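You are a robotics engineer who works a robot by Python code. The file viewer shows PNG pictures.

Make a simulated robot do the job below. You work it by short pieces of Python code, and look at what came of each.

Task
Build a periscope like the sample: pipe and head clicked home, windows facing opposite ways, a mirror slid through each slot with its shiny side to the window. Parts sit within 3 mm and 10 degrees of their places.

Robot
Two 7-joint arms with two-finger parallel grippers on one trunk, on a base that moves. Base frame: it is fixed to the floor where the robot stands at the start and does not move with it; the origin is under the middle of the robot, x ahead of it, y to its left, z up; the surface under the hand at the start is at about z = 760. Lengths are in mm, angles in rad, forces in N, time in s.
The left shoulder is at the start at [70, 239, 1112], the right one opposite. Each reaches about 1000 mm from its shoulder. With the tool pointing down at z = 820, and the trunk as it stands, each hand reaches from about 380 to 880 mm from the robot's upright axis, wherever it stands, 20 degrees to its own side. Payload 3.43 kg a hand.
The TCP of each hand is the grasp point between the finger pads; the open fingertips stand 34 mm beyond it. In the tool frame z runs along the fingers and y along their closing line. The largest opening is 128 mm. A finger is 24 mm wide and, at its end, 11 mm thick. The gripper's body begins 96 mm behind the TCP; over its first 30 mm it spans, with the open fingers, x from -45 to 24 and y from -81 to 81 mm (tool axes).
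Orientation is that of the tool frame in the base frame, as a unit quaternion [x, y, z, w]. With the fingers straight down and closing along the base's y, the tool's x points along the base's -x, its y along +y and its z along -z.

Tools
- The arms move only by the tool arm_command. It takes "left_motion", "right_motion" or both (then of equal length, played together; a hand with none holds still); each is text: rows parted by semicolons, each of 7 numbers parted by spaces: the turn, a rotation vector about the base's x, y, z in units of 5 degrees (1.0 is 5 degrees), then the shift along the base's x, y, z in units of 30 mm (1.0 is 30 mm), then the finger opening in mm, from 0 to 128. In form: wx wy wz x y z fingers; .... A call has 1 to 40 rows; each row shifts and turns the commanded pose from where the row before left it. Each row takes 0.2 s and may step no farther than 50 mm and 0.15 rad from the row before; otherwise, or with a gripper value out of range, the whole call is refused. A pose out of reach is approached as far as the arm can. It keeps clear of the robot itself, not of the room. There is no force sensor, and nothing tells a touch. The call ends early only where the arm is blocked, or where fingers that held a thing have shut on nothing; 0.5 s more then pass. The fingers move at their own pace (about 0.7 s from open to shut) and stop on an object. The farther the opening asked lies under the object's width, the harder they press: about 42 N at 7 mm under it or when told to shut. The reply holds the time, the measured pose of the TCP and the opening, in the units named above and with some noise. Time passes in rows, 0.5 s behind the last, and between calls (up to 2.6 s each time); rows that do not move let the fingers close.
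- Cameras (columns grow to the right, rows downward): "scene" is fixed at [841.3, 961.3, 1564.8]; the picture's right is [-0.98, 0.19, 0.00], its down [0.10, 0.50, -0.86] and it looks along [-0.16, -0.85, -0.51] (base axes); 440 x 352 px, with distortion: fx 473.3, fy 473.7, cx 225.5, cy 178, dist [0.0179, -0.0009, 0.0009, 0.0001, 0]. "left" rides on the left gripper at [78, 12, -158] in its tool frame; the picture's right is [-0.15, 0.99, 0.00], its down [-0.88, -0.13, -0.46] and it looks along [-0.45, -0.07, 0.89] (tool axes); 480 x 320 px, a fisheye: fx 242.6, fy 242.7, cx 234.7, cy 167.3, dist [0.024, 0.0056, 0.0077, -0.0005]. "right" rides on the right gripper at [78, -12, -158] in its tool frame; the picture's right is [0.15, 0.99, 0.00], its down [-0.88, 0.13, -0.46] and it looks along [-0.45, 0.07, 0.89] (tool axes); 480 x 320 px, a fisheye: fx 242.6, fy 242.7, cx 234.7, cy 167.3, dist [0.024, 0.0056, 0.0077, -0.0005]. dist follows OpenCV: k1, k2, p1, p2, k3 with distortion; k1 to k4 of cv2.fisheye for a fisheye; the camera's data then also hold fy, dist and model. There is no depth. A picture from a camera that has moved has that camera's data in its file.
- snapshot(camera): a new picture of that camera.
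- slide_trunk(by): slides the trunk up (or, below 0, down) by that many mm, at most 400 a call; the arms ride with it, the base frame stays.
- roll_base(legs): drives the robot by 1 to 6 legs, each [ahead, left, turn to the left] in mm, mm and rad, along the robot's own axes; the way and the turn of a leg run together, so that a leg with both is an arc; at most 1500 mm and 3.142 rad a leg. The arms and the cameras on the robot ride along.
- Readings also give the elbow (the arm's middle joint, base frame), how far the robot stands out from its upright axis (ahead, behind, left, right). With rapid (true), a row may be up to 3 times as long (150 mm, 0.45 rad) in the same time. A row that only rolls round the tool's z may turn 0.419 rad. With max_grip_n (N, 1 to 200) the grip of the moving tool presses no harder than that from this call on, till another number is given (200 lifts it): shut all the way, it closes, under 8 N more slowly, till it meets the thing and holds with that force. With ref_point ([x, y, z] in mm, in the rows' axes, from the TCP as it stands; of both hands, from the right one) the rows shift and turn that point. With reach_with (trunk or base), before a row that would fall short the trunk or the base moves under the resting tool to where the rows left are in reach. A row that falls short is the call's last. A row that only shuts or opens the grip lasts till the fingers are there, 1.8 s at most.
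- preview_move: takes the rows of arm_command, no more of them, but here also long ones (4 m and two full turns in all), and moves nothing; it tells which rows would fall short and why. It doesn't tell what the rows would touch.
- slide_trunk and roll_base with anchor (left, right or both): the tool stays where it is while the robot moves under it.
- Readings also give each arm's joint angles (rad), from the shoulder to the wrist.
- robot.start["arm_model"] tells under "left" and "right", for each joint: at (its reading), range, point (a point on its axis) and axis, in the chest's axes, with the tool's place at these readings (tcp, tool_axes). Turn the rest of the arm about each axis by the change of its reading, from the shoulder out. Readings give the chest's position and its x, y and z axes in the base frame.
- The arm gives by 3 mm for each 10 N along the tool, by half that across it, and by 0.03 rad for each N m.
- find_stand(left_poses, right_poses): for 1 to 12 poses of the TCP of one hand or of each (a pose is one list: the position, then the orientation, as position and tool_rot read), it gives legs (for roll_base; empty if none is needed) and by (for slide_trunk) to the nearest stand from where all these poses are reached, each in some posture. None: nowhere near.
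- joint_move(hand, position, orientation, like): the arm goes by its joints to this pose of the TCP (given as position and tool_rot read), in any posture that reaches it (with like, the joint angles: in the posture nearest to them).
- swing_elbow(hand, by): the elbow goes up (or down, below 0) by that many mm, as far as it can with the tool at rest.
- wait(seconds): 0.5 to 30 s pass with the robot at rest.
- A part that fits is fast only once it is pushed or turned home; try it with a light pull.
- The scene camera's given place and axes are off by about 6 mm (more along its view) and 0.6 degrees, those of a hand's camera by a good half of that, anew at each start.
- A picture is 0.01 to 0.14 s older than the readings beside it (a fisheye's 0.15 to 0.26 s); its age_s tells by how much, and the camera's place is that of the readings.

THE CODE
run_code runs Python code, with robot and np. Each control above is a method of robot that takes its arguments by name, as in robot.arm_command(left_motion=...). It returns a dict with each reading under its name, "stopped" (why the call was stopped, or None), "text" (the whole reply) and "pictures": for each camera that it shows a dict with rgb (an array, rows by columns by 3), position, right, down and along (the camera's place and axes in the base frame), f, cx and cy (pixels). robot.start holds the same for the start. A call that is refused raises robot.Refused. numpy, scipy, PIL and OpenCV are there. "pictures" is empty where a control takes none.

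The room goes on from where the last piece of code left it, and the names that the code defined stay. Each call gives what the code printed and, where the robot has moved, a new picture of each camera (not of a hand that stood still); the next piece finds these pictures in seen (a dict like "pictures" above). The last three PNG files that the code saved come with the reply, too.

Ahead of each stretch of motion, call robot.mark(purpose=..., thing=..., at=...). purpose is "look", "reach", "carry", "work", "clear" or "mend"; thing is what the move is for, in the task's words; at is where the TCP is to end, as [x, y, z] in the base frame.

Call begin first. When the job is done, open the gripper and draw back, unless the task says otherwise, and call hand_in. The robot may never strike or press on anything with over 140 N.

Request:
begin()

```text
The code runs in /workdir/runs/start0.
time_s: 0.0
left_position: [491.4, 174.0, 1038.9]
left_tool_rot: [0.0, 1.0, -0.001, 0.0]
left_finger_gap: 128.0
left_joint angles: [1.569, 0.641, -1.065, 2.072, -1.316, 2.009, -1.656]
left_elbow: [429.9, 473.4, 1129.1]
right_position: [443.1, -278.3, 1080.3]
right_tool_rot: [-0.001, 1.0, 0.0, -0.001]
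right_finger_gap: 128.2
right_joint angles: [1.7, 0.923, -1.07, 2.168, -1.138, 2.009, -1.78]
right_elbow: [348.0, -562.9, 1163.2]
trunk travel left (down, up): [-592.0, 348.0]
robot x, y, heading: [3.5, 0.4, 0.004]
stands out: [541.0, 299.0, 554.0, 645.0]
chest position: [5.2, -0.8, 1111.2]
chest axes: [[1.0, 0.0, -0.0038], [0.0, 1.0, 0.0004], [0.0038, -0.0004, 1.0]]
at 0 s; pictures: scene, right, left
```

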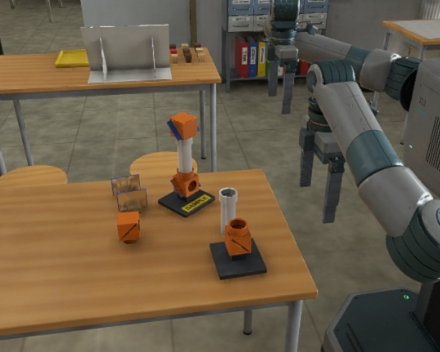

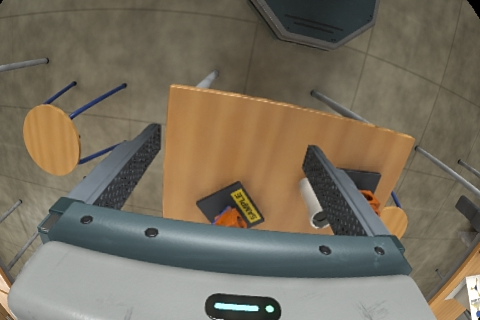

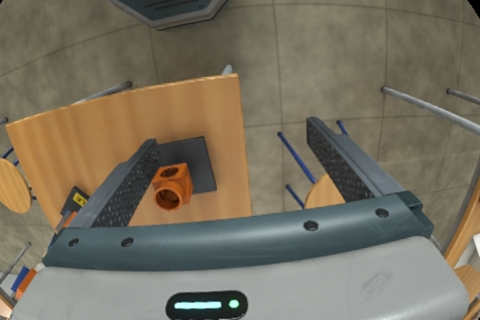

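```python
from PIL import Image
import cv2
print(robot.start.keys())
for k,v in robot.start['pictures'].items():
    print(k,{a:b for a,b in v.items() if a!='rgb'})
print(robot.start['arm_model'])
def crop(p,box,s,name):
    im=Image.fromarray(p['rgb']).crop(box)
    im=im.resize((im.width*s,im.height*s),Image.BICUBIC); im.save(name)
P0=robot.start['pictures']
crop(P0['scene'],(90,100,290,290),5,'a.png')
crop(P0['left'],(40,110,260,230),5,'b.png')
crop(P0['right'],(180,140,400,250),5,'c.png')
```

```text
dict_keys(['stopped', 'text', 'time_s', 'left_position', 'left_tool_rot', 'left_finger_gap', 'left_joint angles', 'left_elbow', 'right_position', 'right_tool_rot', 'right_finger_gap', 'right_joint angles', 'right_elbow', 'trunk travel left (down, up)', 'robot x, y, heading', 'stands out', 'chest position', 'chest axes', 'pictures', 'arm_model'])
scene {'position': array([ 841.3,  961.3, 1564.8]), 'right': array([-0.9816,  0.1912,  0.    ]), 'down': array([ 0.097 ,  0.4983, -0.8616]), 'along': array([-0.1647, -0.8457, -0.5076]), 'f': 473.3, 'cx': 225.5, 'cy': 178.0, 'fy': 473.7, 'dist': array([ 0.0179, -0.0009,  0.0009,  0.0001,  0.    ]), 'model': 'radial', 'age_s': 0.055}
right {'position': array([ 365.9, -289.2, 1239.5]), 'right': array([-0.1476,  0.989 ,  0.0013]), 'down': array([0.8814, 0.131 , 0.4538]), 'along': array([ 0.4488,  0.0682, -0.891 ]), 'f': 242.6, 'cx': 234.7, 'cy': 167.3, 'fy': 242.7, 'dist': array([ 0.024 ,  0.0056,  0.0077, -0.0005]), 'model': 'fisheye', 'age_s': 0.225}
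left {'position': array([ 413.1,  186.2, 1198.5]), 'right': array([1.483e-01, 9.889e-01, 7.000e-04]), 'down': array([ 0.8801, -0.1322,  0.4561]), 'along': array([ 0.4511, -0.067 , -0.89  ]), 'f': 242.6, 'cx': 234.7, 'cy': 167.3, 'fy': 242.7, 'dist': array([ 0.024 ,  0.0056,  0.0077, -0.0005]), 'model': 'fisheye', 'age_s': 0.22}
{'left': {'at': [1.56975, 0.64106, -1.06483, 2.07083, -1.3158, 2.00957, -1.65544], 'range': [[-1.15192, 2.96706], [-0.40143, 2.56563], [-2.56563, 2.56563], [0.03491, 2.51327], [-2.86234, 2.86234], [-2.00713, 2.00713], [-3.00197, 3.00197]], 'point': [[65.7, 163.8, 0.5], [65.7, 239.9, 0.5], [168.7, 316.8, 0.8], [426.1, 473.2, 17.2], [465.2, 382.3, 70.8], [482.0, 175.9, 168.3], [482.4, 175.8, 113.3]], 'axis': [[0.0, -1.0, 0.0004], [-0.0028, 0.0004, 1.0], [-0.8015, -0.598, -0.0019], [0.2923, -0.3889, -0.8737], [-0.0735, 0.9018, -0.426], [0.9964, 0.0845, 0.007], [-0.0071, 0.0006, 1.0]], 'slides': [False, False, False, False, False, False, False], 'tcp': [483.7, 175.7, -67.7], 'tool_axes': [[-1.0, 0.0001, -0.0071], [0.0001, 1.0, -0.0006], [0.0071, -0.0006, -1.0]]}, 'right': {'at': [1.69978, 0.92328, -1.06971, 2.1677, -1.13761, 2.00905, -1.77954], 'range': [[-1.15192, 2.96706], [-0.40143, 2.56563], [-2.56563, 2.56563], [0.03491, 2.51327], [-2.86234, 2.86234], [-2.00713, 2.00713], [-3.00197, 3.00197]], 'point': [[65.7, -162.8, 0.7], [65.7, -239.0, 0.7], [142.6, -341.5, 11.0], [342.4, -563.3, 53.7], [390.0, -479.7, 112.1], [432.3, -276.9, 209.4], [432.7, -277.0, 154.4]], 'axis': [[0.0, -1.0, 0.0004], [0.1325, -0.0004, -0.9912], [0.5979, -0.7976, 0.0803], [-0.496, -0.2894, 0.8186], [0.1847, 0.886, 0.4252], [-0.9783, 0.2072, -0.0067], [0.0067, -0.0005, -1.0]], 'slides': [False, False, False, False, False, False, False], 'tcp': [433.9, -277.0, -26.6], 'tool_axes':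 [[-1.0, 0.0, -0.0067], [0.0, 1.0, -0.0005], [0.0067, -0.0005, -1.0]]}}
at 0 s; pictures: a.png, b.png, c.png
```

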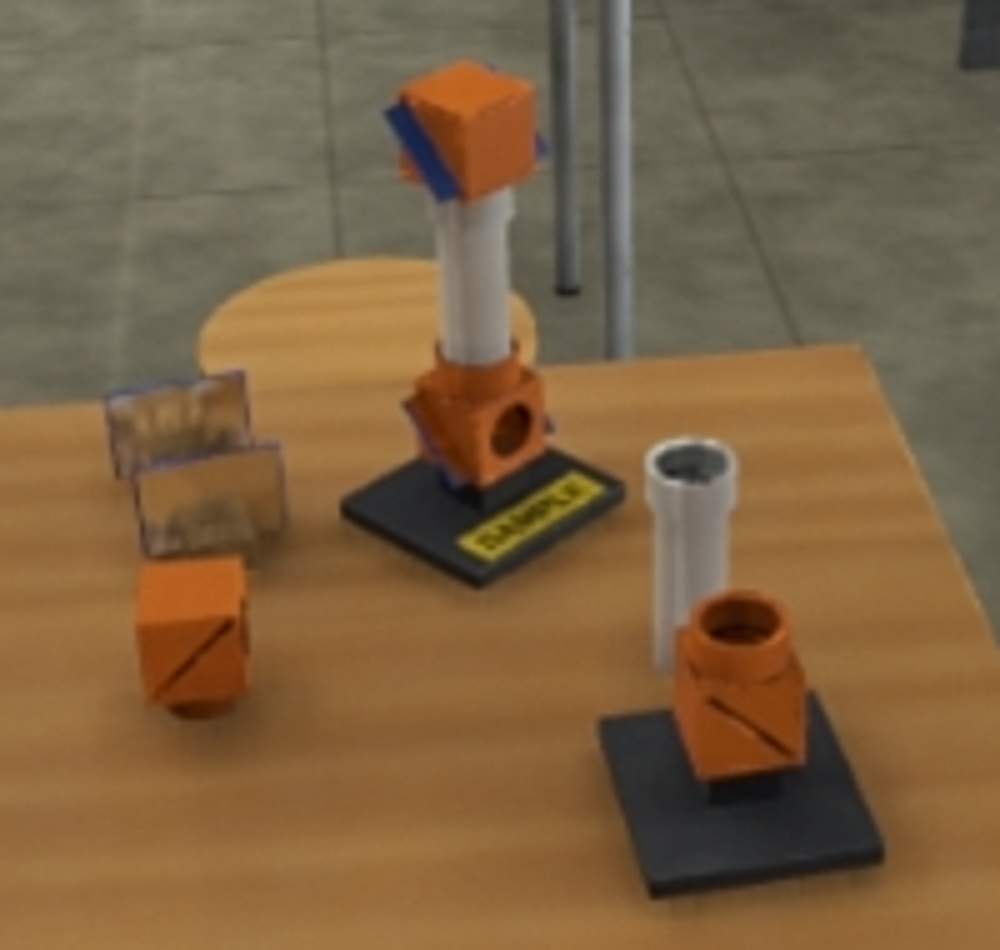

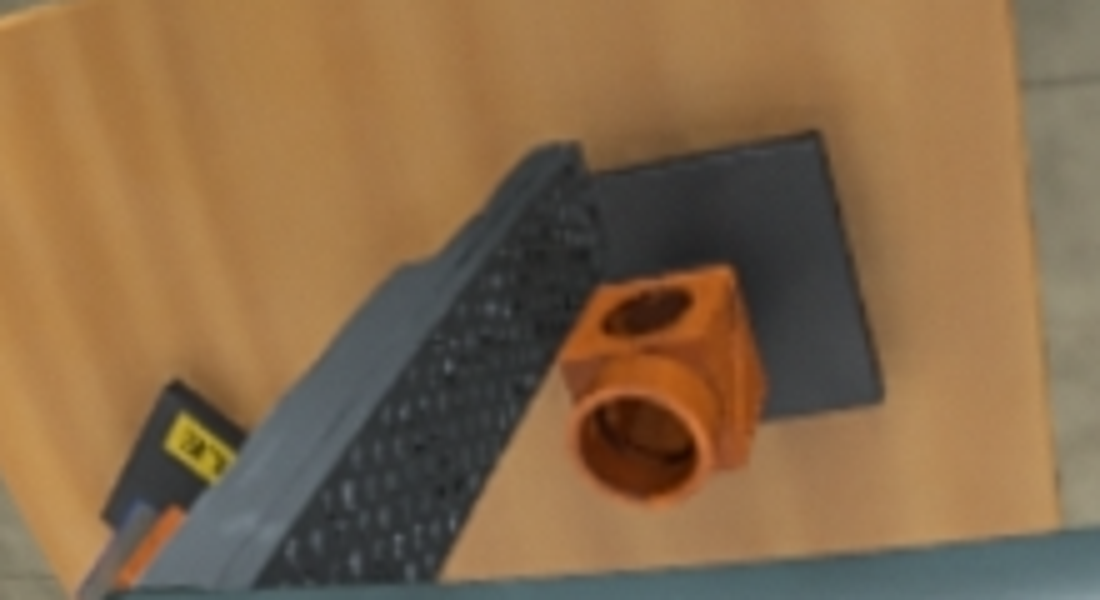

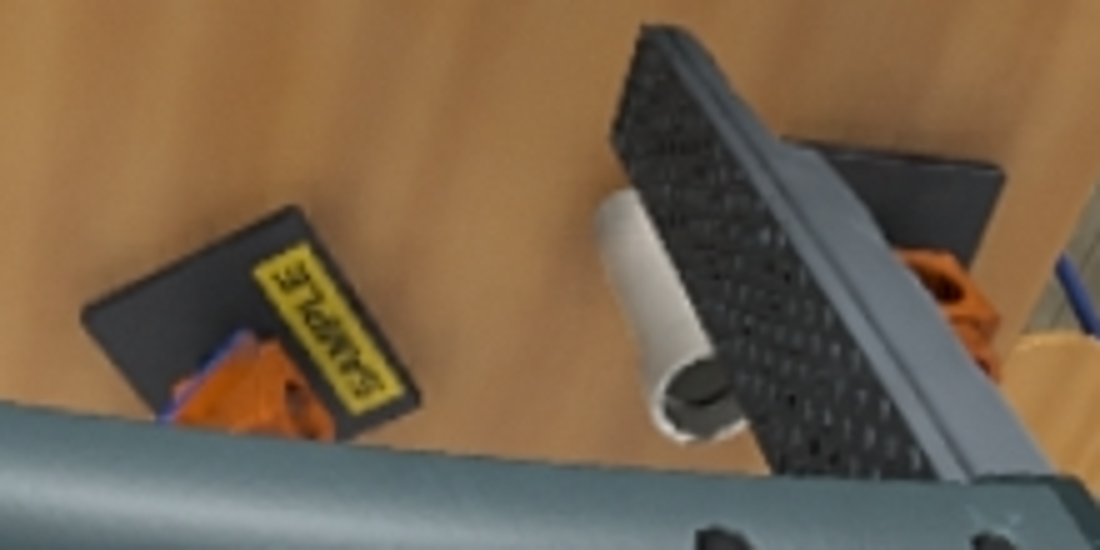

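```python
from scipy.spatial.transform import Rotation as Rot
from scipy.optimize import least_squares
np.set_printoptions(precision=2,suppress=True,linewidth=160)
def KD(p):
    return np.array([[p['f'],0,p['cx']],[0,p['fy'],p['cy']],[0,0,1.]]),np.array(p['dist'],float)
def RC(p):
    R=np.array([p['right'],p['down'],p['along']],float).T
    U,_,V=np.linalg.svd(R); return U@V
def proj(p,X):
    X=np.atleast_2d(np.array(X,float)); c=(X-p['position'])@RC(p)
    K,D=KD(p)
    if p['model']=='fisheye':
        r=np.hypot(c[:,0],c[:,1]); th=np.arctan2(r,c[:,2])
        td=th*(1+D[0]*th**2+D[1]*th**4+D[2]*th**6+D[3]*th**8)
        s=td/np.maximum(r,1e-9)
        return np.c_[K[0,0]*c[:,0]*s+K[0,2],K[1,1]*c[:,1]*s+K[1,2]]
    return cv2.projectPoints(c,np.zeros(3),np.zeros(3),K,D)[0].reshape(-1,2)
def ray(p,uv):
    K,D=KD(p); uv=np.array(uv,float)
    if p['model']=='fisheye':
        x=(uv[0]-K[0,2])/K[0,0]; y=(uv[1]-K[1,2])/K[1,1]; td=np.hypot(x,y); th=td
        for _ in range(30): th=td/(1+D[0]*th**2+D[1]*th**4+D[2]*th**6+D[3]*th**8)
        d=np.array([x/max(td,1e-9)*np.sin(th),y/max(td,1e-9)*np.sin(th),np.cos(th)])
    else:
        n=cv2.undistortPoints(uv.reshape(1,1,2),K,D).ravel(); d=np.array([n[0],n[1],1]); d/=np.linalg.norm(d)
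    return RC(p)@d
def onz(p,uv,z):
    d=ray(p,uv); o=np.array(p['position']); return o+d*(z-o[2])/d[2]
def tri(obs):
    A=np.zeros((3,3));b=np.zeros(3)
    for p,uv in obs:
        d=ray(p,uv);M=np.eye(3)-np.outer(d,d);A+=M;b+=M@p['position']
    X=np.linalg.solve(A,b)
    return X,[ (proj(p,X)[0]-uv).round(1).tolist() for p,uv in obs]
def snap(cam,n=6):
    ps=[robot.snapshot(camera=cam)['pictures'][cam] for _ in range(n)]
    p=dict(ps[-1]); p['rgb']=np.mean([q['rgb'].astype(float) for q in ps],0).round().astype(np.uint8)
    for k in('position','right','down','along'): p[k]=np.mean([q[k] for q in ps],0)
    return p
from PIL import ImageDraw
def view(p,box,s,name,lines=None,grid=10,gam=1.0,pts=None):
    a=p['rgb']
    if gam!=1: a=(255*(a/255.)**gam).astype(np.uint8)
    im=Image.fromarray(a).crop(box); im=im.resize((im.width*s,im.height*s),Image.LANCZOS)
    d=ImageDraw.Draw(im)
    T=lambda uv:((uv[0]-box[0]+.5)*s,(uv[1]-box[1]+.5)*s)
    if grid:
        for u in range(-(-box[0]//grid)*grid,box[2],grid):
            x=T((u,0))[0]; d.line([(x,0),(x,8)],fill=(255,255,0)); d.text((x+2,8),str(u),fill=(255,255,0))
            for v in range(-(-box[1]//grid)*grid,box[3],grid):
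                y=T((0,v))[1]; d.ellipse([x-1,y-1,x+1,y+1],fill=(0,255,255))
        for v in range(-(-box[1]//grid)*grid,box[3],grid):
            y=T((0,v))[1]; d.line([(0,y),(8,y)],fill=(255,255,0)); d.text((10,y-4),str(v),fill=(255,255,0))
    for L in lines or []:
        d.line([T(q) for q in proj(p,L)],fill=(0,255,0),width=1)
    for q in pts if pts is not None else []:
        x,y=T(q); d.ellipse([x-2,y-2,x+2,y+2],outline=(255,0,255))
    im.save(name)
S0=snap('scene',16);L0=snap('left',8);R0=snap('right',8)
view(S0,(100,165,170,255),12,'a.png')
view(S0,(195,178,275,285),10,'b.png')
view(S0,(150,105,225,222),10,'c.png')
print(robot.snapshot(camera='scene')['text'])
```

```text
taken
at 0 s; pictures: a.png, b.png, c.png
```

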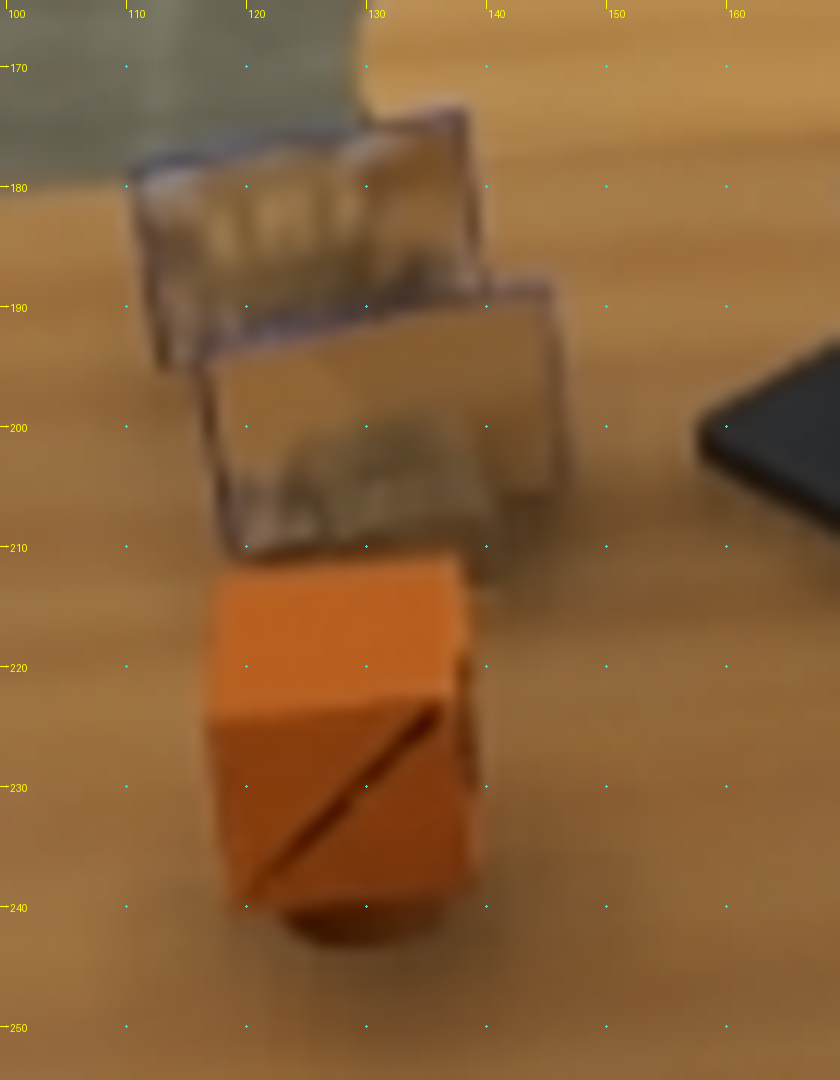

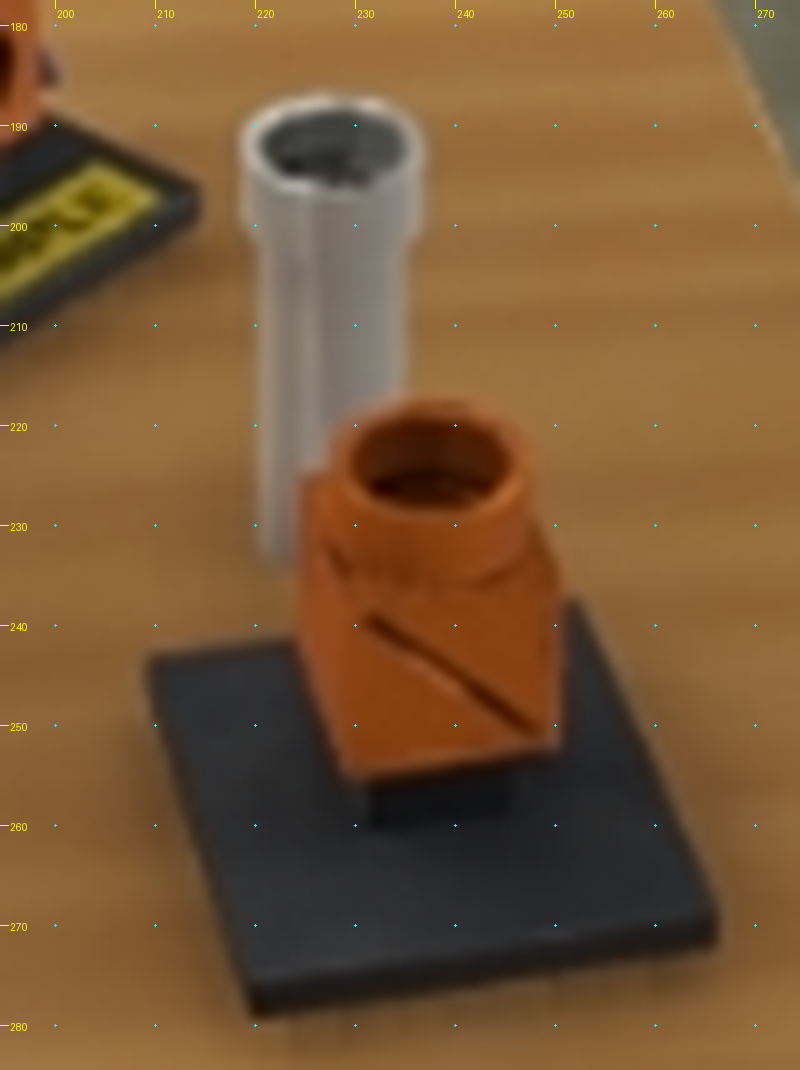

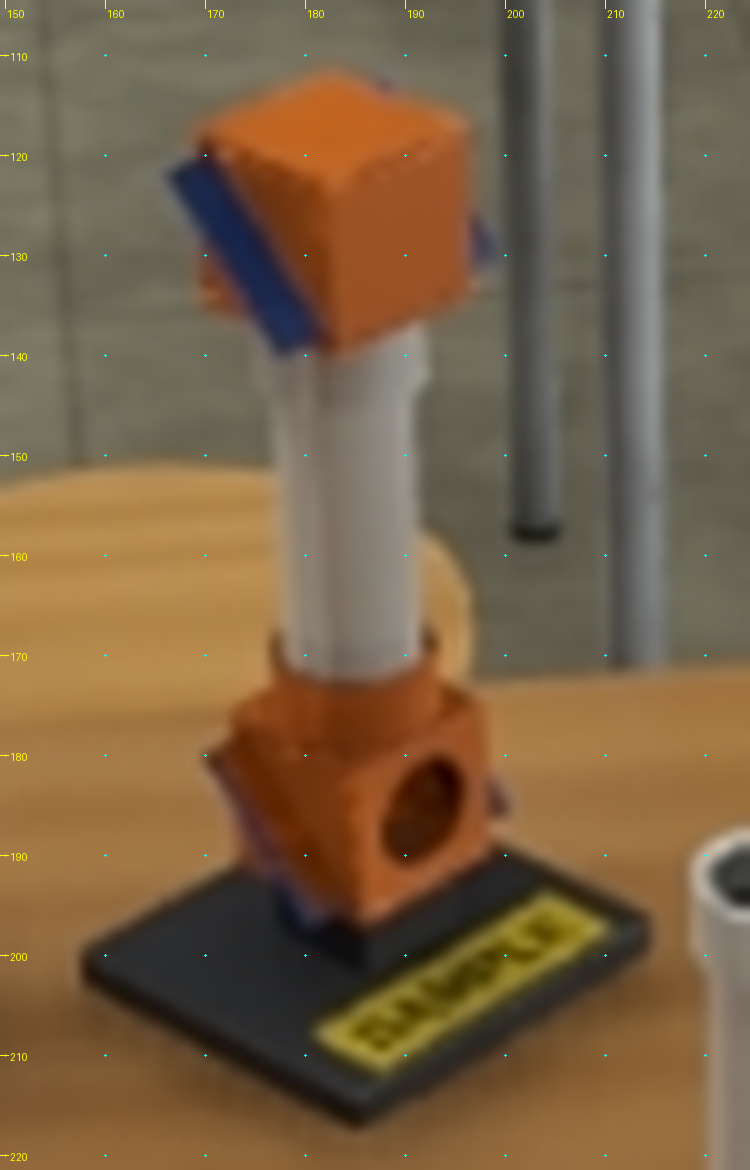

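```python
view(L0,(140,125,230,220),11,'a.png',gam=0.8)
view(R0,(190,170,275,235),12,'b.png',gam=0.8)
view(R0,(290,160,390,235),10,'c.png',gam=0.8)
```

```text
at 0 s; pictures: a.png, b.png, c.png
```

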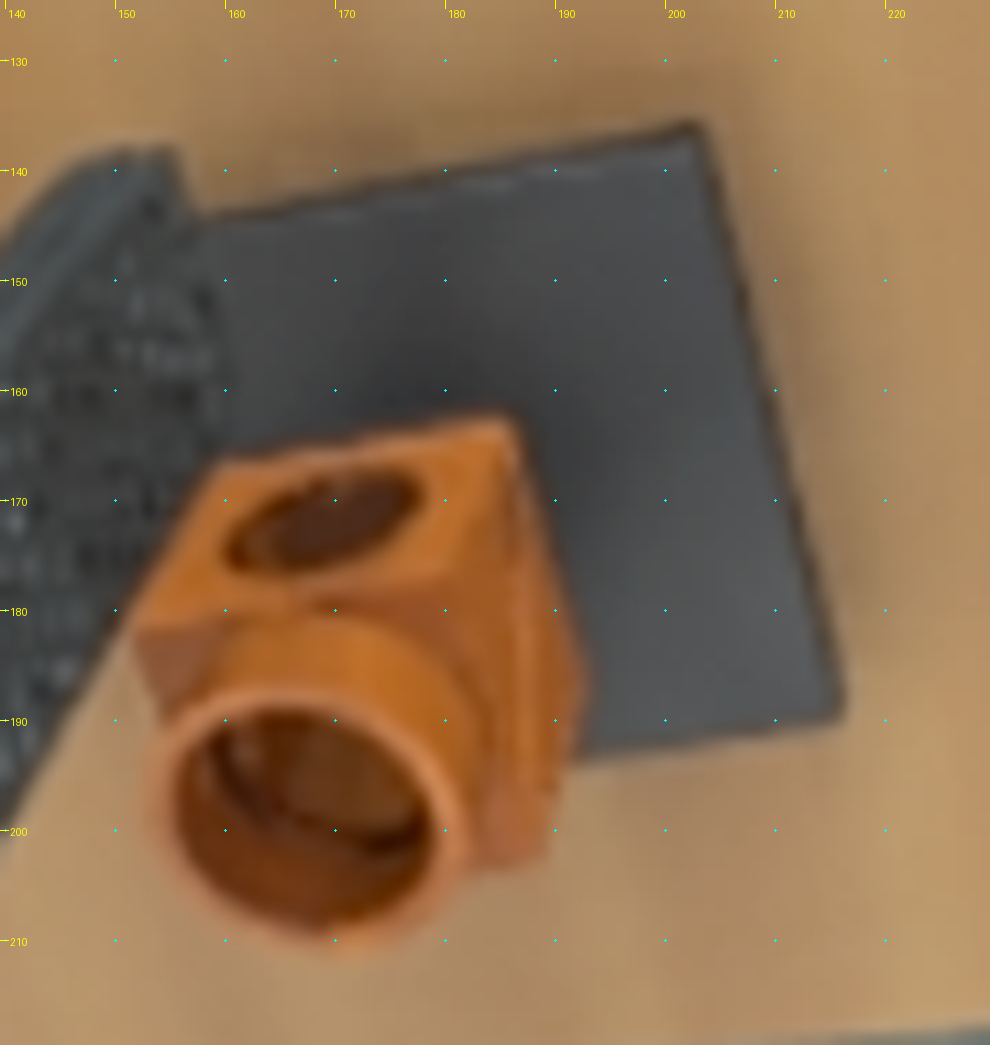

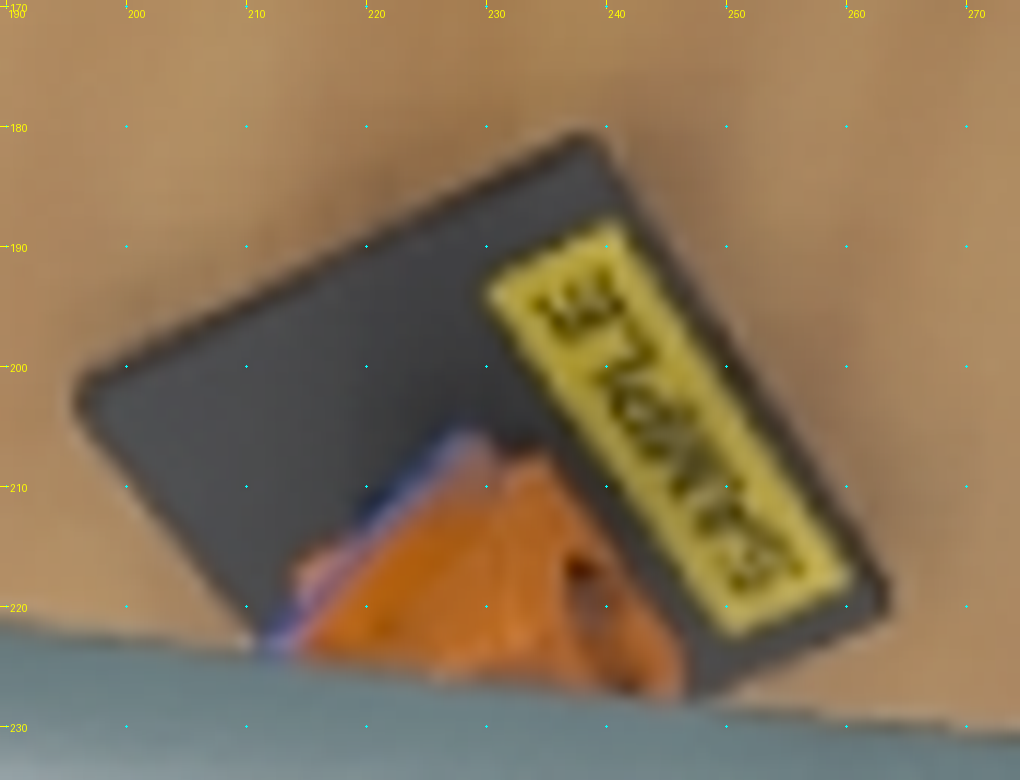

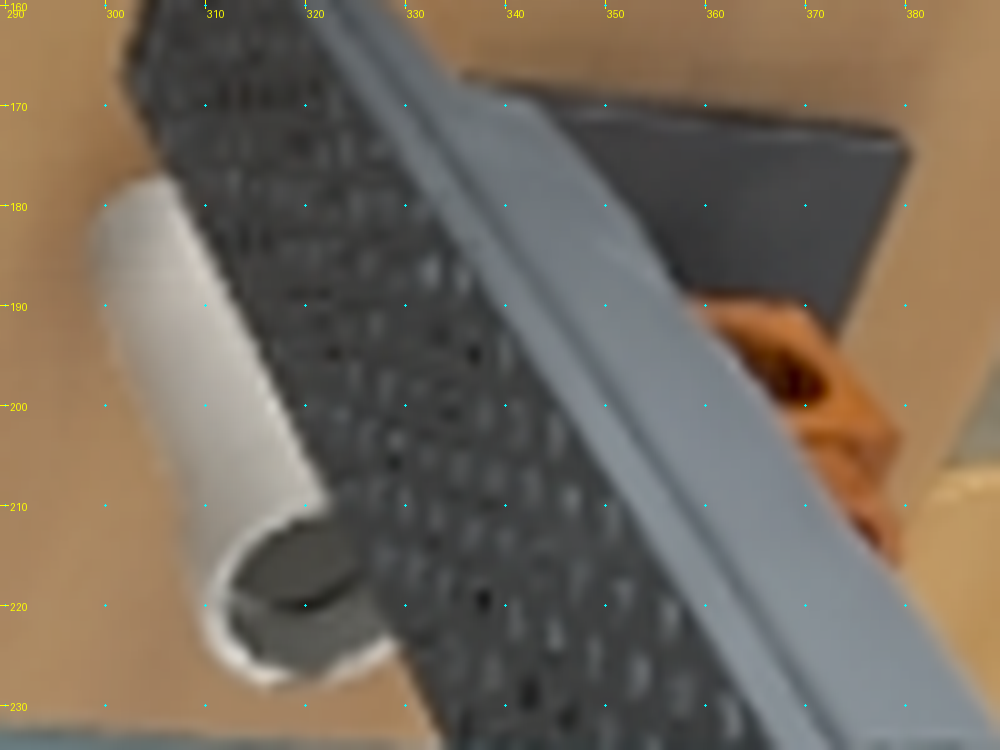

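```python
for n,o in dict(
 plateNL=[(S0,(266,268)),(L0,(202.5,137.5)),(R0,(380,174.5))],
 plateFL=[(S0,(219.5,276)),(L0,(215.5,190))],
 sock=[(S0,(237.5,223.5)),(L0,(167.2,199))],
 cubeBNL=[(S0,(250.2,252.2)),(L0,(185.8,162.5)),(R0,(369,189.5))],
 cubeBFL=[(S0,(229,255.6)),(L0,(193.2,186))],
 cubeTNL=[(S0,(250.5,234.7)),(L0,(180.5,177.5)),(R0,(379.3,203))],
 pipe=[(S0,(227.8,192)),(R0,(320,219))],
 Et=[(S0,(204.3,193.7)),(R0,(229.8,193.3))],Eb=[(S0,(210.7,197.3)),(R0,(240.7,187.8))],
 Sb=[(S0,(187.5,211.7)),(R0,(260.5,218))],St=[(S0,(180.7,207.5)),(R0,(250.3,222.7))]).items():
    print(n,*tri(o))
for uv in [(266,268),(219.5,276),(209,243.5),(251.5,237.3)]: print('plate',onz(S0,uv,768))
for uv in [(157.5,200),(185.3,214.5),(214.3,196.3)]: print('splate',onz(S0,uv,768))
for z in (820,825,830,835):
    print(z,[onz(S0,uv,z) for uv in [(117.5,212),(137.7,210.5),(137.3,222.3),(116.5,224.3)]])
for z in (810,820,830):
    print('m',z,[onz(S0,uv,z) for uv in [(110.5,178.5),(138,173.7),(116,194),(145.3,188)]])
view(S0,(0,60,440,352),3,'a.png',grid=20)
view(L0,(0,0,480,320),3,'b.png',grid=20)
view(R0,(0,0,480,320),3,'c.png',grid=20)
```

```text
plateNL [565.12 101.42 775.04] [[2.6, 1.0], [-0.6, 4.1], [-0.4, -0.7]]
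plateFL [684.29 101.78 767.72] [[1.8, 1.7], [-1.4, 2.5]]
sock [627.12  35.59 870.  ] [[1.4, 1.7], [-1.7, 2.7]]
cubeBNL [597.84  66.02 801.28] [[2.4, 1.1], [-0.5, 3.4], [-0.7, -0.2]]
cubeBFL [652.69  63.99 794.87] [[2.0, 1.9], [-1.6, 2.9]]
cubeTNL [599.05  66.03 855.57] [[2.3, 1.3], [-0.8, 3.7], [-0.6, -0.3]]
pipe [629.42 -84.65 891.69] [[0.7, 0.4], [-0.6, 0.9]]
Et [ 667.02 -256.94  782.13] [[1.1, 0.7], [-0.9, 1.5]]
Eb [ 650.29 -234.95  780.74] [[1.3, 0.7], [-1.0, 1.7]]
Sb [ 729.36 -172.98  779.98] [[1.2, 0.8], [-0.9, 1.5]]
St [ 746.43 -195.37  781.65] [[1.2, 0.9], [-0.9, 1.6]]
plate [567.99  88.85 768.  ]
plate [687.63  95.31 768.  ]
plate [692.4  -34.92 768.  ]
plate [573.98 -39.38 768.  ]
splate [ 813.29 -275.55  768.  ]
splate [ 738.71 -181.96  768.  ]
splate [ 638.4 -262.8  768. ]
820 [array([ 927.6, -155.3,  820. ]), array([ 872.69, -151.95,  820.  ]), array([875.62, -95.88, 820.  ]), array([930.08, -97.4 , 820.  ])]
825 [array([ 927.03, -147.8 ,  825.  ]), array([ 872.48, -144.48,  825.  ]), array([875.39, -88.79, 825.  ]), array([929.49, -90.29, 825.  ])]
830 [array([ 926.45, -140.31,  830.  ]), array([ 872.27, -137.01,  830.  ]), array([875.16, -81.69, 830.  ]), array([928.89, -83.18, 830.  ])]
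835 [array([ 925.87, -132.81,  835.  ]), array([ 872.06, -129.53,  835.  ]), array([874.93, -74.59, 835.  ]), array([928.29, -76.08, 835.  ])]
m 810 [array([ 950.62, -362.19,  810.  ]), array([ 865.12, -376.11,  810.  ]), array([ 933.32, -266.69,  810.  ]), array([ 846.43, -284.17,  810.  ])]
m 820 [array([ 949.17, -344.65,  820.  ]), array([ 864.8 , -358.39,  820.  ]), array([ 932.1 , -250.42,  820.  ]), array([ 846.36, -267.67,  820.  ])]
m 830 [array([ 947.72, -327.12,  830.  ]), array([ 864.48, -340.68,  830.  ]), array([ 930.88, -234.15,  830.  ]), array([ 846.29, -251.16,  830.  ])]
at 0 s; pictures: a.png, b.png, c.png
```

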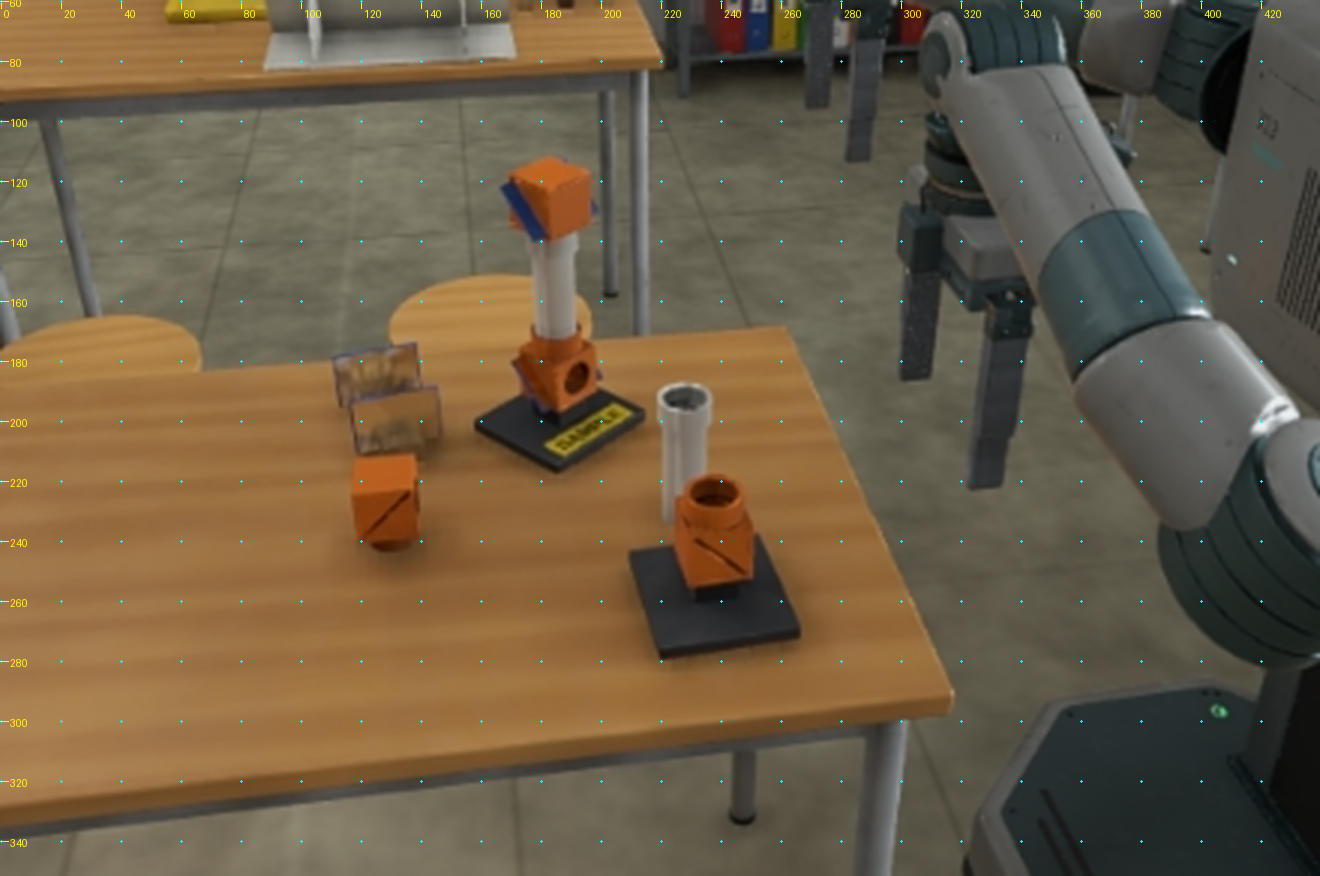

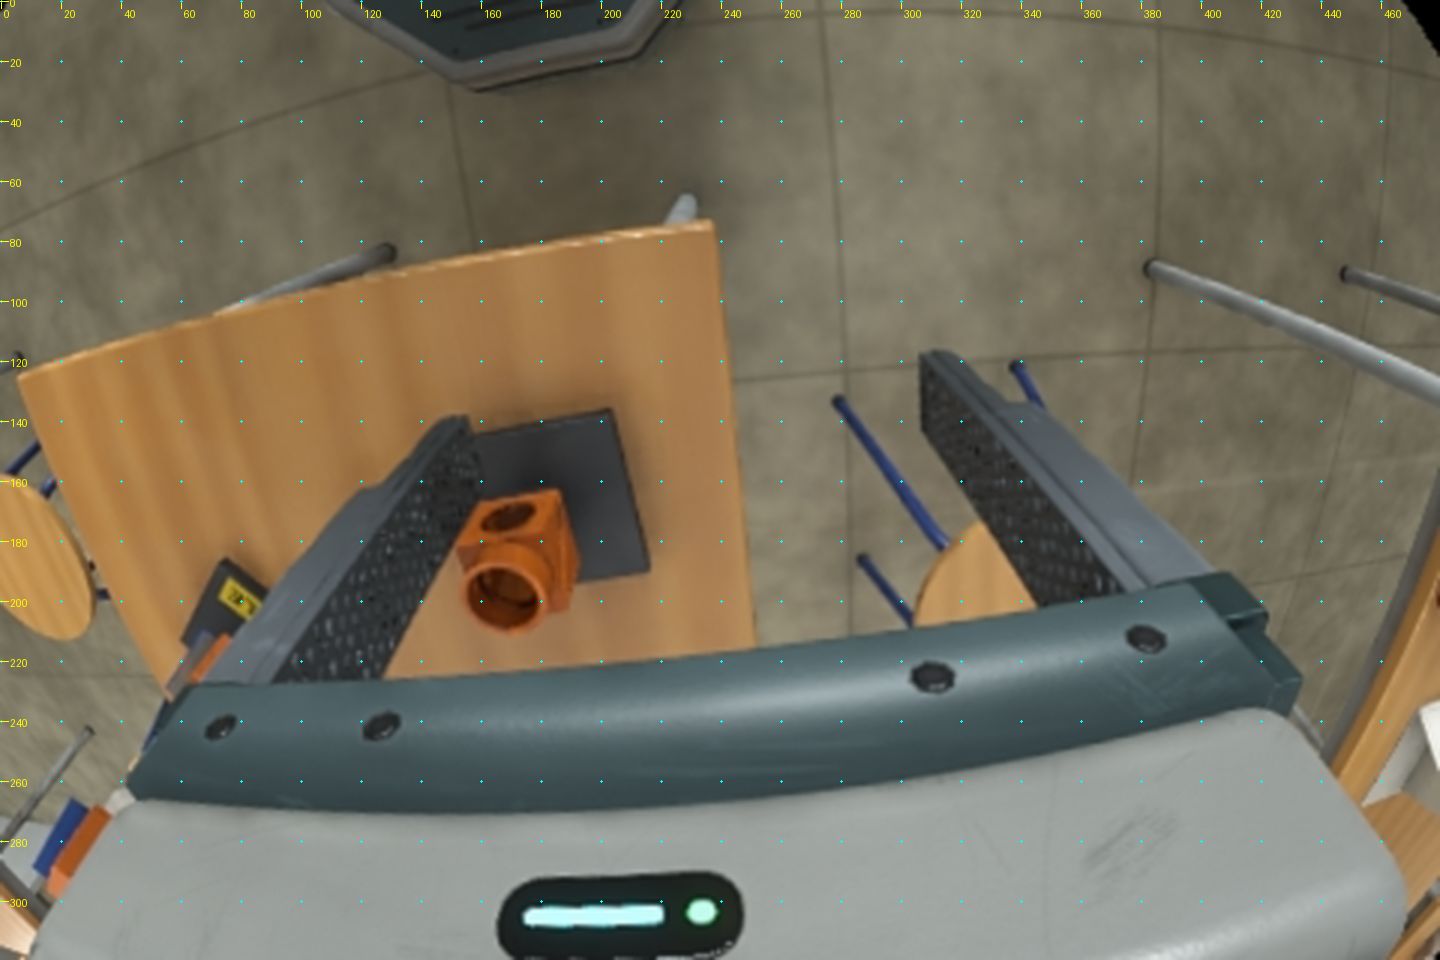

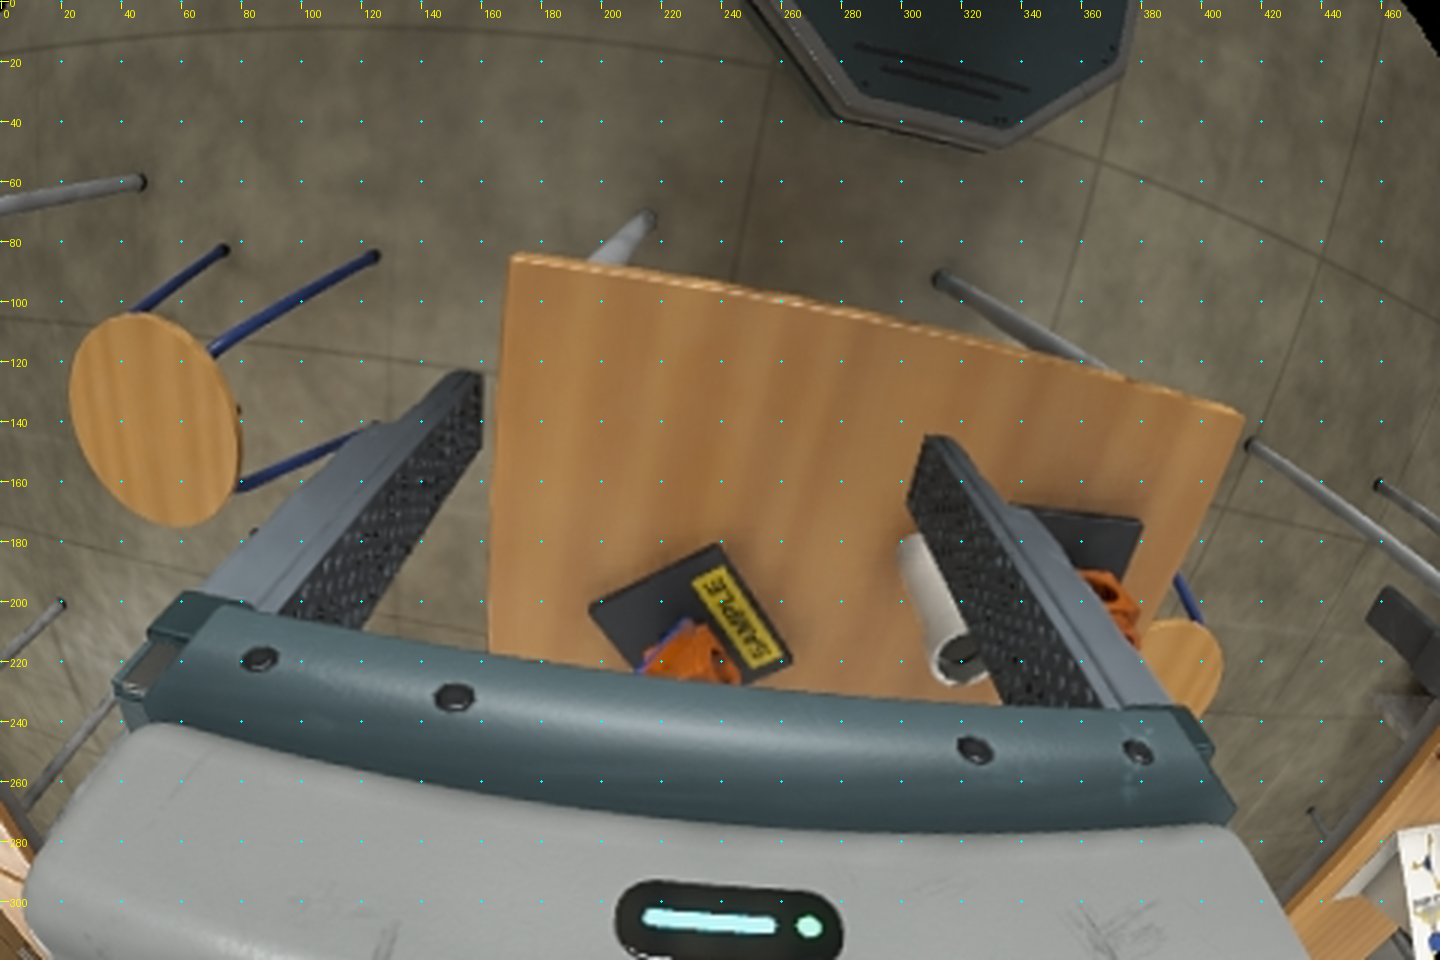

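```python
st=robot.start
def pose(r,h): return np.array(r[h+'_position'],float),Rot.from_quat(r[h+'_tool_rot']).as_matrix()
def fingerlines(T,gap):
    p,R=T; out=[]
    for s in(-1,1):
        y=s*gap/2
        pts=[(-12,y,z) for z in np.linspace(-90,34,8)]+[(12,y,z) for z in np.linspace(34,-90,8)]
        out.append(np.array(pts)@R.T+p)
    return out
for h,P in(('left',L0),('right',R0)):
    p,R=pose(st,h); print(h,R.T@(P0[h]['position']-p),(R.T@RC(P0[h])).T.round(4).tolist()); print(R.T@(P['position']-p))
view(L0,(110,105,350,200),6,'a.png',lines=fingerlines(pose(st,'left'),128),gam=.7)
view(R0,(120,110,360,205),6,'b.png',lines=fingerlines(pose(st,'right'),128),gam=.7)
print('table NL',tri([(S0,(317.5,290)),(L0,(237,74)),(R0,(414,138))]))
print('table NR',tri([(S0,(261.5,168.5)),(L0,(5.5,125.5)),(R0,(170,85))]))
print('legL',tri([(L0,(228,67)),(R0,(416,147))]))
print('legR',tri([(S0,(247,334)),(L0,(129,83)),(R0,(216,72))]))
print('legL2',tri([(L0,(228,67)),(R0,(312,92))]))
print('base',tri([(L0,(155,29)),(R0,(278,38))]),tri([(L0,(212,19)),(R0,(334,49))]))
print('stoolL',onz(L0,(305,205),450),onz(L0,(326,174),450),'stoolR',onz(R0,(51,139),450))
r=robot.snapshot(camera='left');print(r.keys()); 
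print([robot.snapshot(camera='left')['pictures']['left']['position'] for _ in range(4)])
```

```text
left [  78.3    11.88 -159.62] [[-0.1483, 0.9889, -0.0027], [-0.8801, -0.1332, -0.4558], [-0.4511, -0.0652, 0.8901]]
[  78.3    11.88 -159.62]
right [  77.54  -10.75 -159.05] [[0.1457, 0.9893, -0.001], [-0.8807, 0.1292, -0.4556], [-0.4507, 0.0673, 0.8902]]
[  77.54  -10.75 -159.05]
table NL (array([459.42, 181.25, 758.62]), [[2.6, 0.8], [-1.4, 3.6], [0.2, -0.3]])
table NR (array([ 441.11, -408.01,  761.44]), [[2.0, 1.1], [0.0, 4.1], [-0.6, -1.7]])
legL (array([454.98, 168.71, 791.53]), [[-0.2, 11.2], [3.3, -7.0]])
legR (array([ 475.43, -370.25,   -4.14]), [[3.5, 0.4], [0.7, 2.9], [-0.9, -0.5]])
legL2 (array([488.33, 143.28,  -6.72]), [[0.0, 1.2], [0.4, -1.1]])
base (array([ 264.59, -117.78,  183.83]), [[0.2, 2.2], [0.7, -2.0]]) (array([267.88, 120.97, 215.41]), [[-0.0, -0.6], [-0.2, 0.5]])
stoolL [997.1  377.12 450.  ] [869.88 458.25 450.  ] stoolR [  745.18 -1004.87   450.  ]
dict_keys(['stopped', 'text', 'taken', 'pictures'])
[array([ 413.1,  186.2, 1198.5]), array([ 413.1,  186.2, 1198.5]), array([ 413.1,  186.2, 1198.5]), array([ 413.1,  186.2, 1198.5])]
at 0 s; pictures: a.png, b.png
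```

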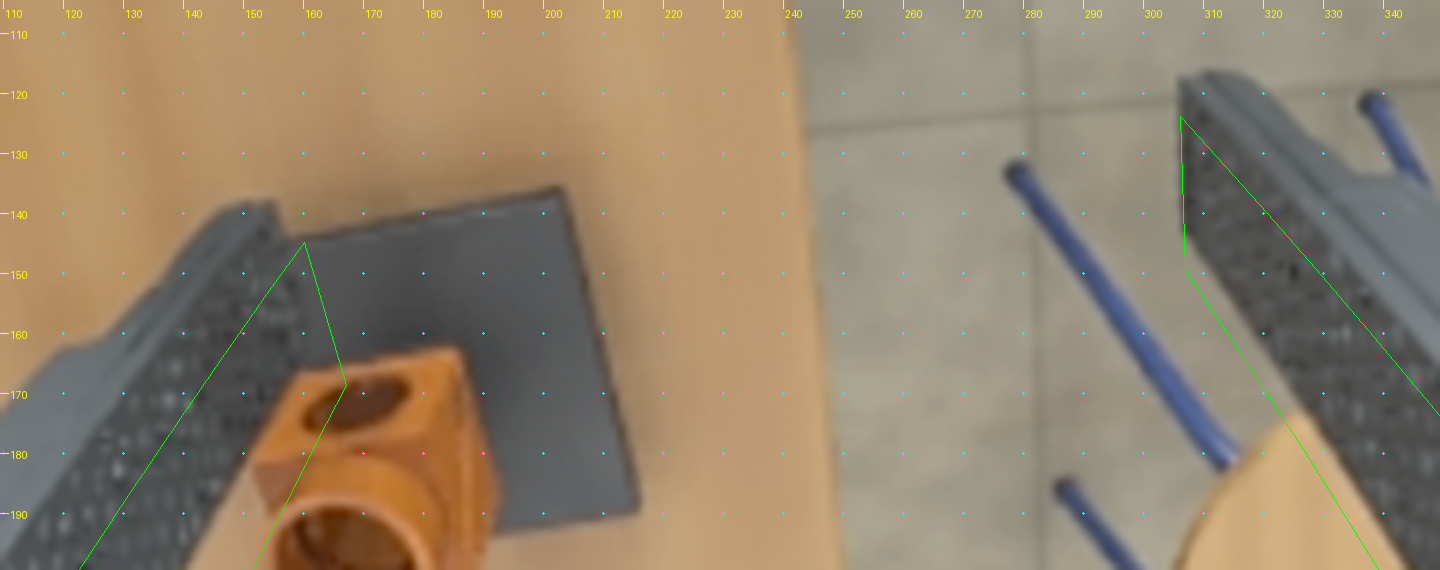

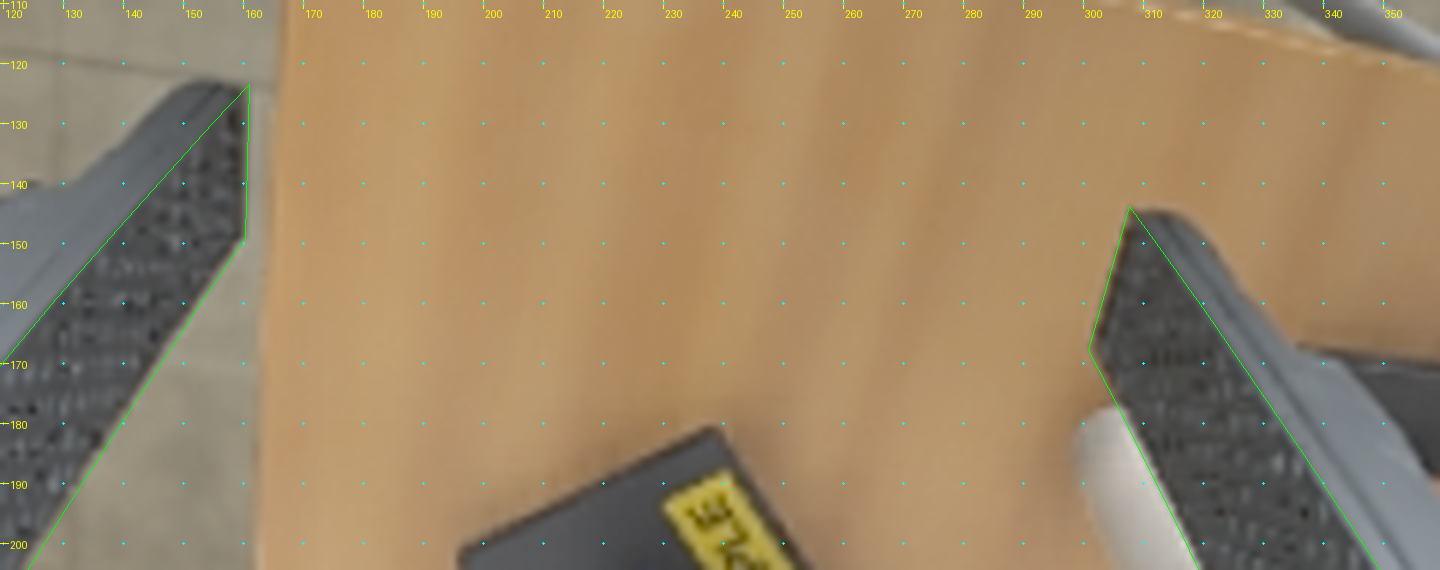

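```python
AM=st['arm_model']
def fk(h,q,chest):
    m=AM[h]; R=np.eye(3); t=np.zeros(3); pts=[]
    for i in range(7):
        a=np.array(m['axis'][i]);a=a/np.linalg.norm(a);p=np.array(m['point'][i])
        pts.append(R@p+t)
        Ri=Rot.from_rotvec(a*(q[i]-m['at'][i])).as_matrix()
        t=R@(p-Ri@p)+t; R=R@Ri
    cp,cR=chest
    Rt=np.array(m['tool_axes']).T
    return cR@(R@np.array(m['tcp'])+t)+cp, cR@R@Rt, np.array(pts)@cR.T+cp
def chest_of(r): return np.array(r['chest position']),np.array(r['chest axes']).T
print(fk('right',st['right_joint angles'],chest_of(st)))
def ik(h,p,R,chest,q0,w=0.002):
    rg=np.array(AM[h]['range']); q0=np.clip(q0,rg[:,0]+1e-3,rg[:,1]-1e-3)
    def f(q):
        a,b,_=fk(h,q,chest)
        return np.r_[(a-p)/100,Rot.from_matrix(b@R.T).as_rotvec(),w*(q-q0)]
    s=least_squares(f,q0,bounds=(rg[:,0],rg[:,1]))
    return s.x,np.linalg.norm(s.fun[:3])*100,np.linalg.norm(s.fun[3:6])
def frame(z,x):
    z=np.array(z,float);z/=np.linalg.norm(z);x=np.array(x,float);x=x-z*(x@z);x/=np.linalg.norm(x)
    return np.c_[x,np.cross(z,x),z]
def ikall(h,p,R,chest,n=25):
    rg=np.array(AM[h]['range']); out=[]
    rs=np.random.RandomState(0)
    for i in range(n):
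        q0=np.array(AM[h]['at'])+rs.randn(7)*[.5,.4,.6,.4,1.2,.8,1.8]
        q,e,er=ik(h,np.array(p,float),R,chest,q0)
        if e<1 and er<.01: out.append((np.min(np.minimum(q-rg[:,0],rg[:,1]-q)),q))
    out.sort(key=lambda a:-a[0]); return out
s2=2**-.5
tests={'pipe':((629,-85,890),frame((0,0,-1),(-1,0,0))),
'pipe in':((627,36,1010),frame((0,0,-1),(-1,0,0))),
'head':((902,-110,825),frame((0,0,-1),(-1,0,0))),
'head on':((627,36,1050),frame((0,0,-1),(1,0,0))),
'mirA':((948,-327,825),frame((0,0,-1),(-1,-.2,0))),
'mirB':((865,-345,825),frame((0,0,-1),(1,.2,0))),
'footL':((640,80,840),frame((-1,0,-1),(0,-1,0))),
'footLpre':((640,150,840),frame((-1,0,-1),(0,-1,0))),
'footR':((640,-6,840),frame((-1,0,-1),(0,1,0))),
'headL':((640,150,1010),frame((-1,0,-1),(0,-1,0))),
'headR':((640,-6,1010),frame((-1,0,-1),(0,1,0)))}
for cz in (1200,1330):
  ch=(np.array([155,-30,cz]),np.eye(3)); print(ch[0])
  for k,(p,R) in tests.items():
    o=ikall('right',p,R,ch,10)
    print(k,len(o),(o[0][0].round(2),o[0][1],fk('right',o[0][1],ch)[2][3]) if o else None)
```

```text
(array([ 439.03, -277.7 , 1082.81]), array([[-1., -0.,  0.],
       [-0.,  1., -0.],
       [-0., -0., -1.]]), array([[  70.9 , -163.6 , 1111.59],
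       [  70.9 , -239.8 , 1111.55],
       [ 147.87, -342.28, 1121.54],
       [ 347.89, -564.04, 1163.44],
       [ 395.66, -480.42, 1221.66],
       [ 438.22, -277.6 , 1318.82],
       [ 438.44, -277.7 , 1263.81]]))
[ 155  -30 1200]
pipe 10 (np.float64(0.44), array([ 1.72,  0.38, -1.98,  2.07, -1.61,  1.2 , -1.47]), array([ 626.96, -399.73, 1249.74]))
pipe in 10 (np.float64(0.53), array([ 1.89,  0.13, -1.81,  1.88, -1.31,  1.29, -1.47]), array([ 629.78, -291.6 , 1329.91]))
head 10 (np.float64(0.58), array([ 1.46,  0.17, -1.8 ,  0.94, -1.51,  1.31, -2.38]), array([ 644.7 , -311.97, 1146.74]))
head on 4 (np.float64(0.27), array([ 1.61,  0.14, -1.39,  1.86, -1.47,  1.74,  1.73]), array([ 648.63, -296.08, 1226.82]))
mirA 0 None
mirB 5 (np.float64(0.64), array([ 1.38,  0.65, -1.62,  1.24, -1.66,  1.37,  0.4 ]), array([ 574.51, -502.73, 1131.99]))
footL 0 None
footLpre 0 None
footR 9 (np.float64(0.44), array([ 1.52,  0.04, -2.1 ,  1.2 , -0.71,  1.5 , -0.66]), array([ 648.73, -259.31, 1165.55]))
headL 0 None
headR 8 (np.float64(0.38), array([ 1.77,  0.11, -1.98,  1.34, -0.57,  1.63, -0.53]), array([ 643.66, -285.78, 1273.98]))
[ 155  -30 1330]
pipe 10 (np.float64(0.57), array([ 1.36,  0.39, -1.9 ,  1.94, -1.91,  1.27, -1.51]), array([ 617.37, -404.39, 1236.57]))
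pipe in 10 (np.float64(0.52), array([ 1.45,  0.15, -1.67,  1.86, -1.72,  1.49, -1.42]), array([ 645.87, -300.16, 1277.81]))
head 10 (np.float64(0.44), array([ 1.28,  0.04, -1.9 ,  0.61, -1.46,  1.14, -2.55]), array([ 629.02, -255.1 , 1197.99]))
head on 4 (np.float64(0.29), array([ 1.35,  0.15, -1.45,  1.88, -1.75,  1.72,  1.71]), array([ 640.18, -299.02, 1243.14]))
mirA 0 None
mirB 5 (np.float64(0.83), array([ 1.24,  0.54, -1.73,  1.01, -1.64,  1.14,  0.31]), array([ 581.69, -463.4 , 1202.52]))
footL 0 None
footLpre 0 None
footR 9 (np.float64(0.4), array([ 1.19, -0.  , -1.88,  0.89, -1.06,  1.6 , -0.73]), array([ 614.92, -236.39, 1163.19]))
headL 0 None
headR 9 (np.float64(0.47), array([ 1.58,  0.06, -2.07,  1.25, -0.69,  1.52, -0.62]), array([ 650.2 , -267.9 , 1322.53]))
at 0 s; pictures: none, as the robot has not moved
```

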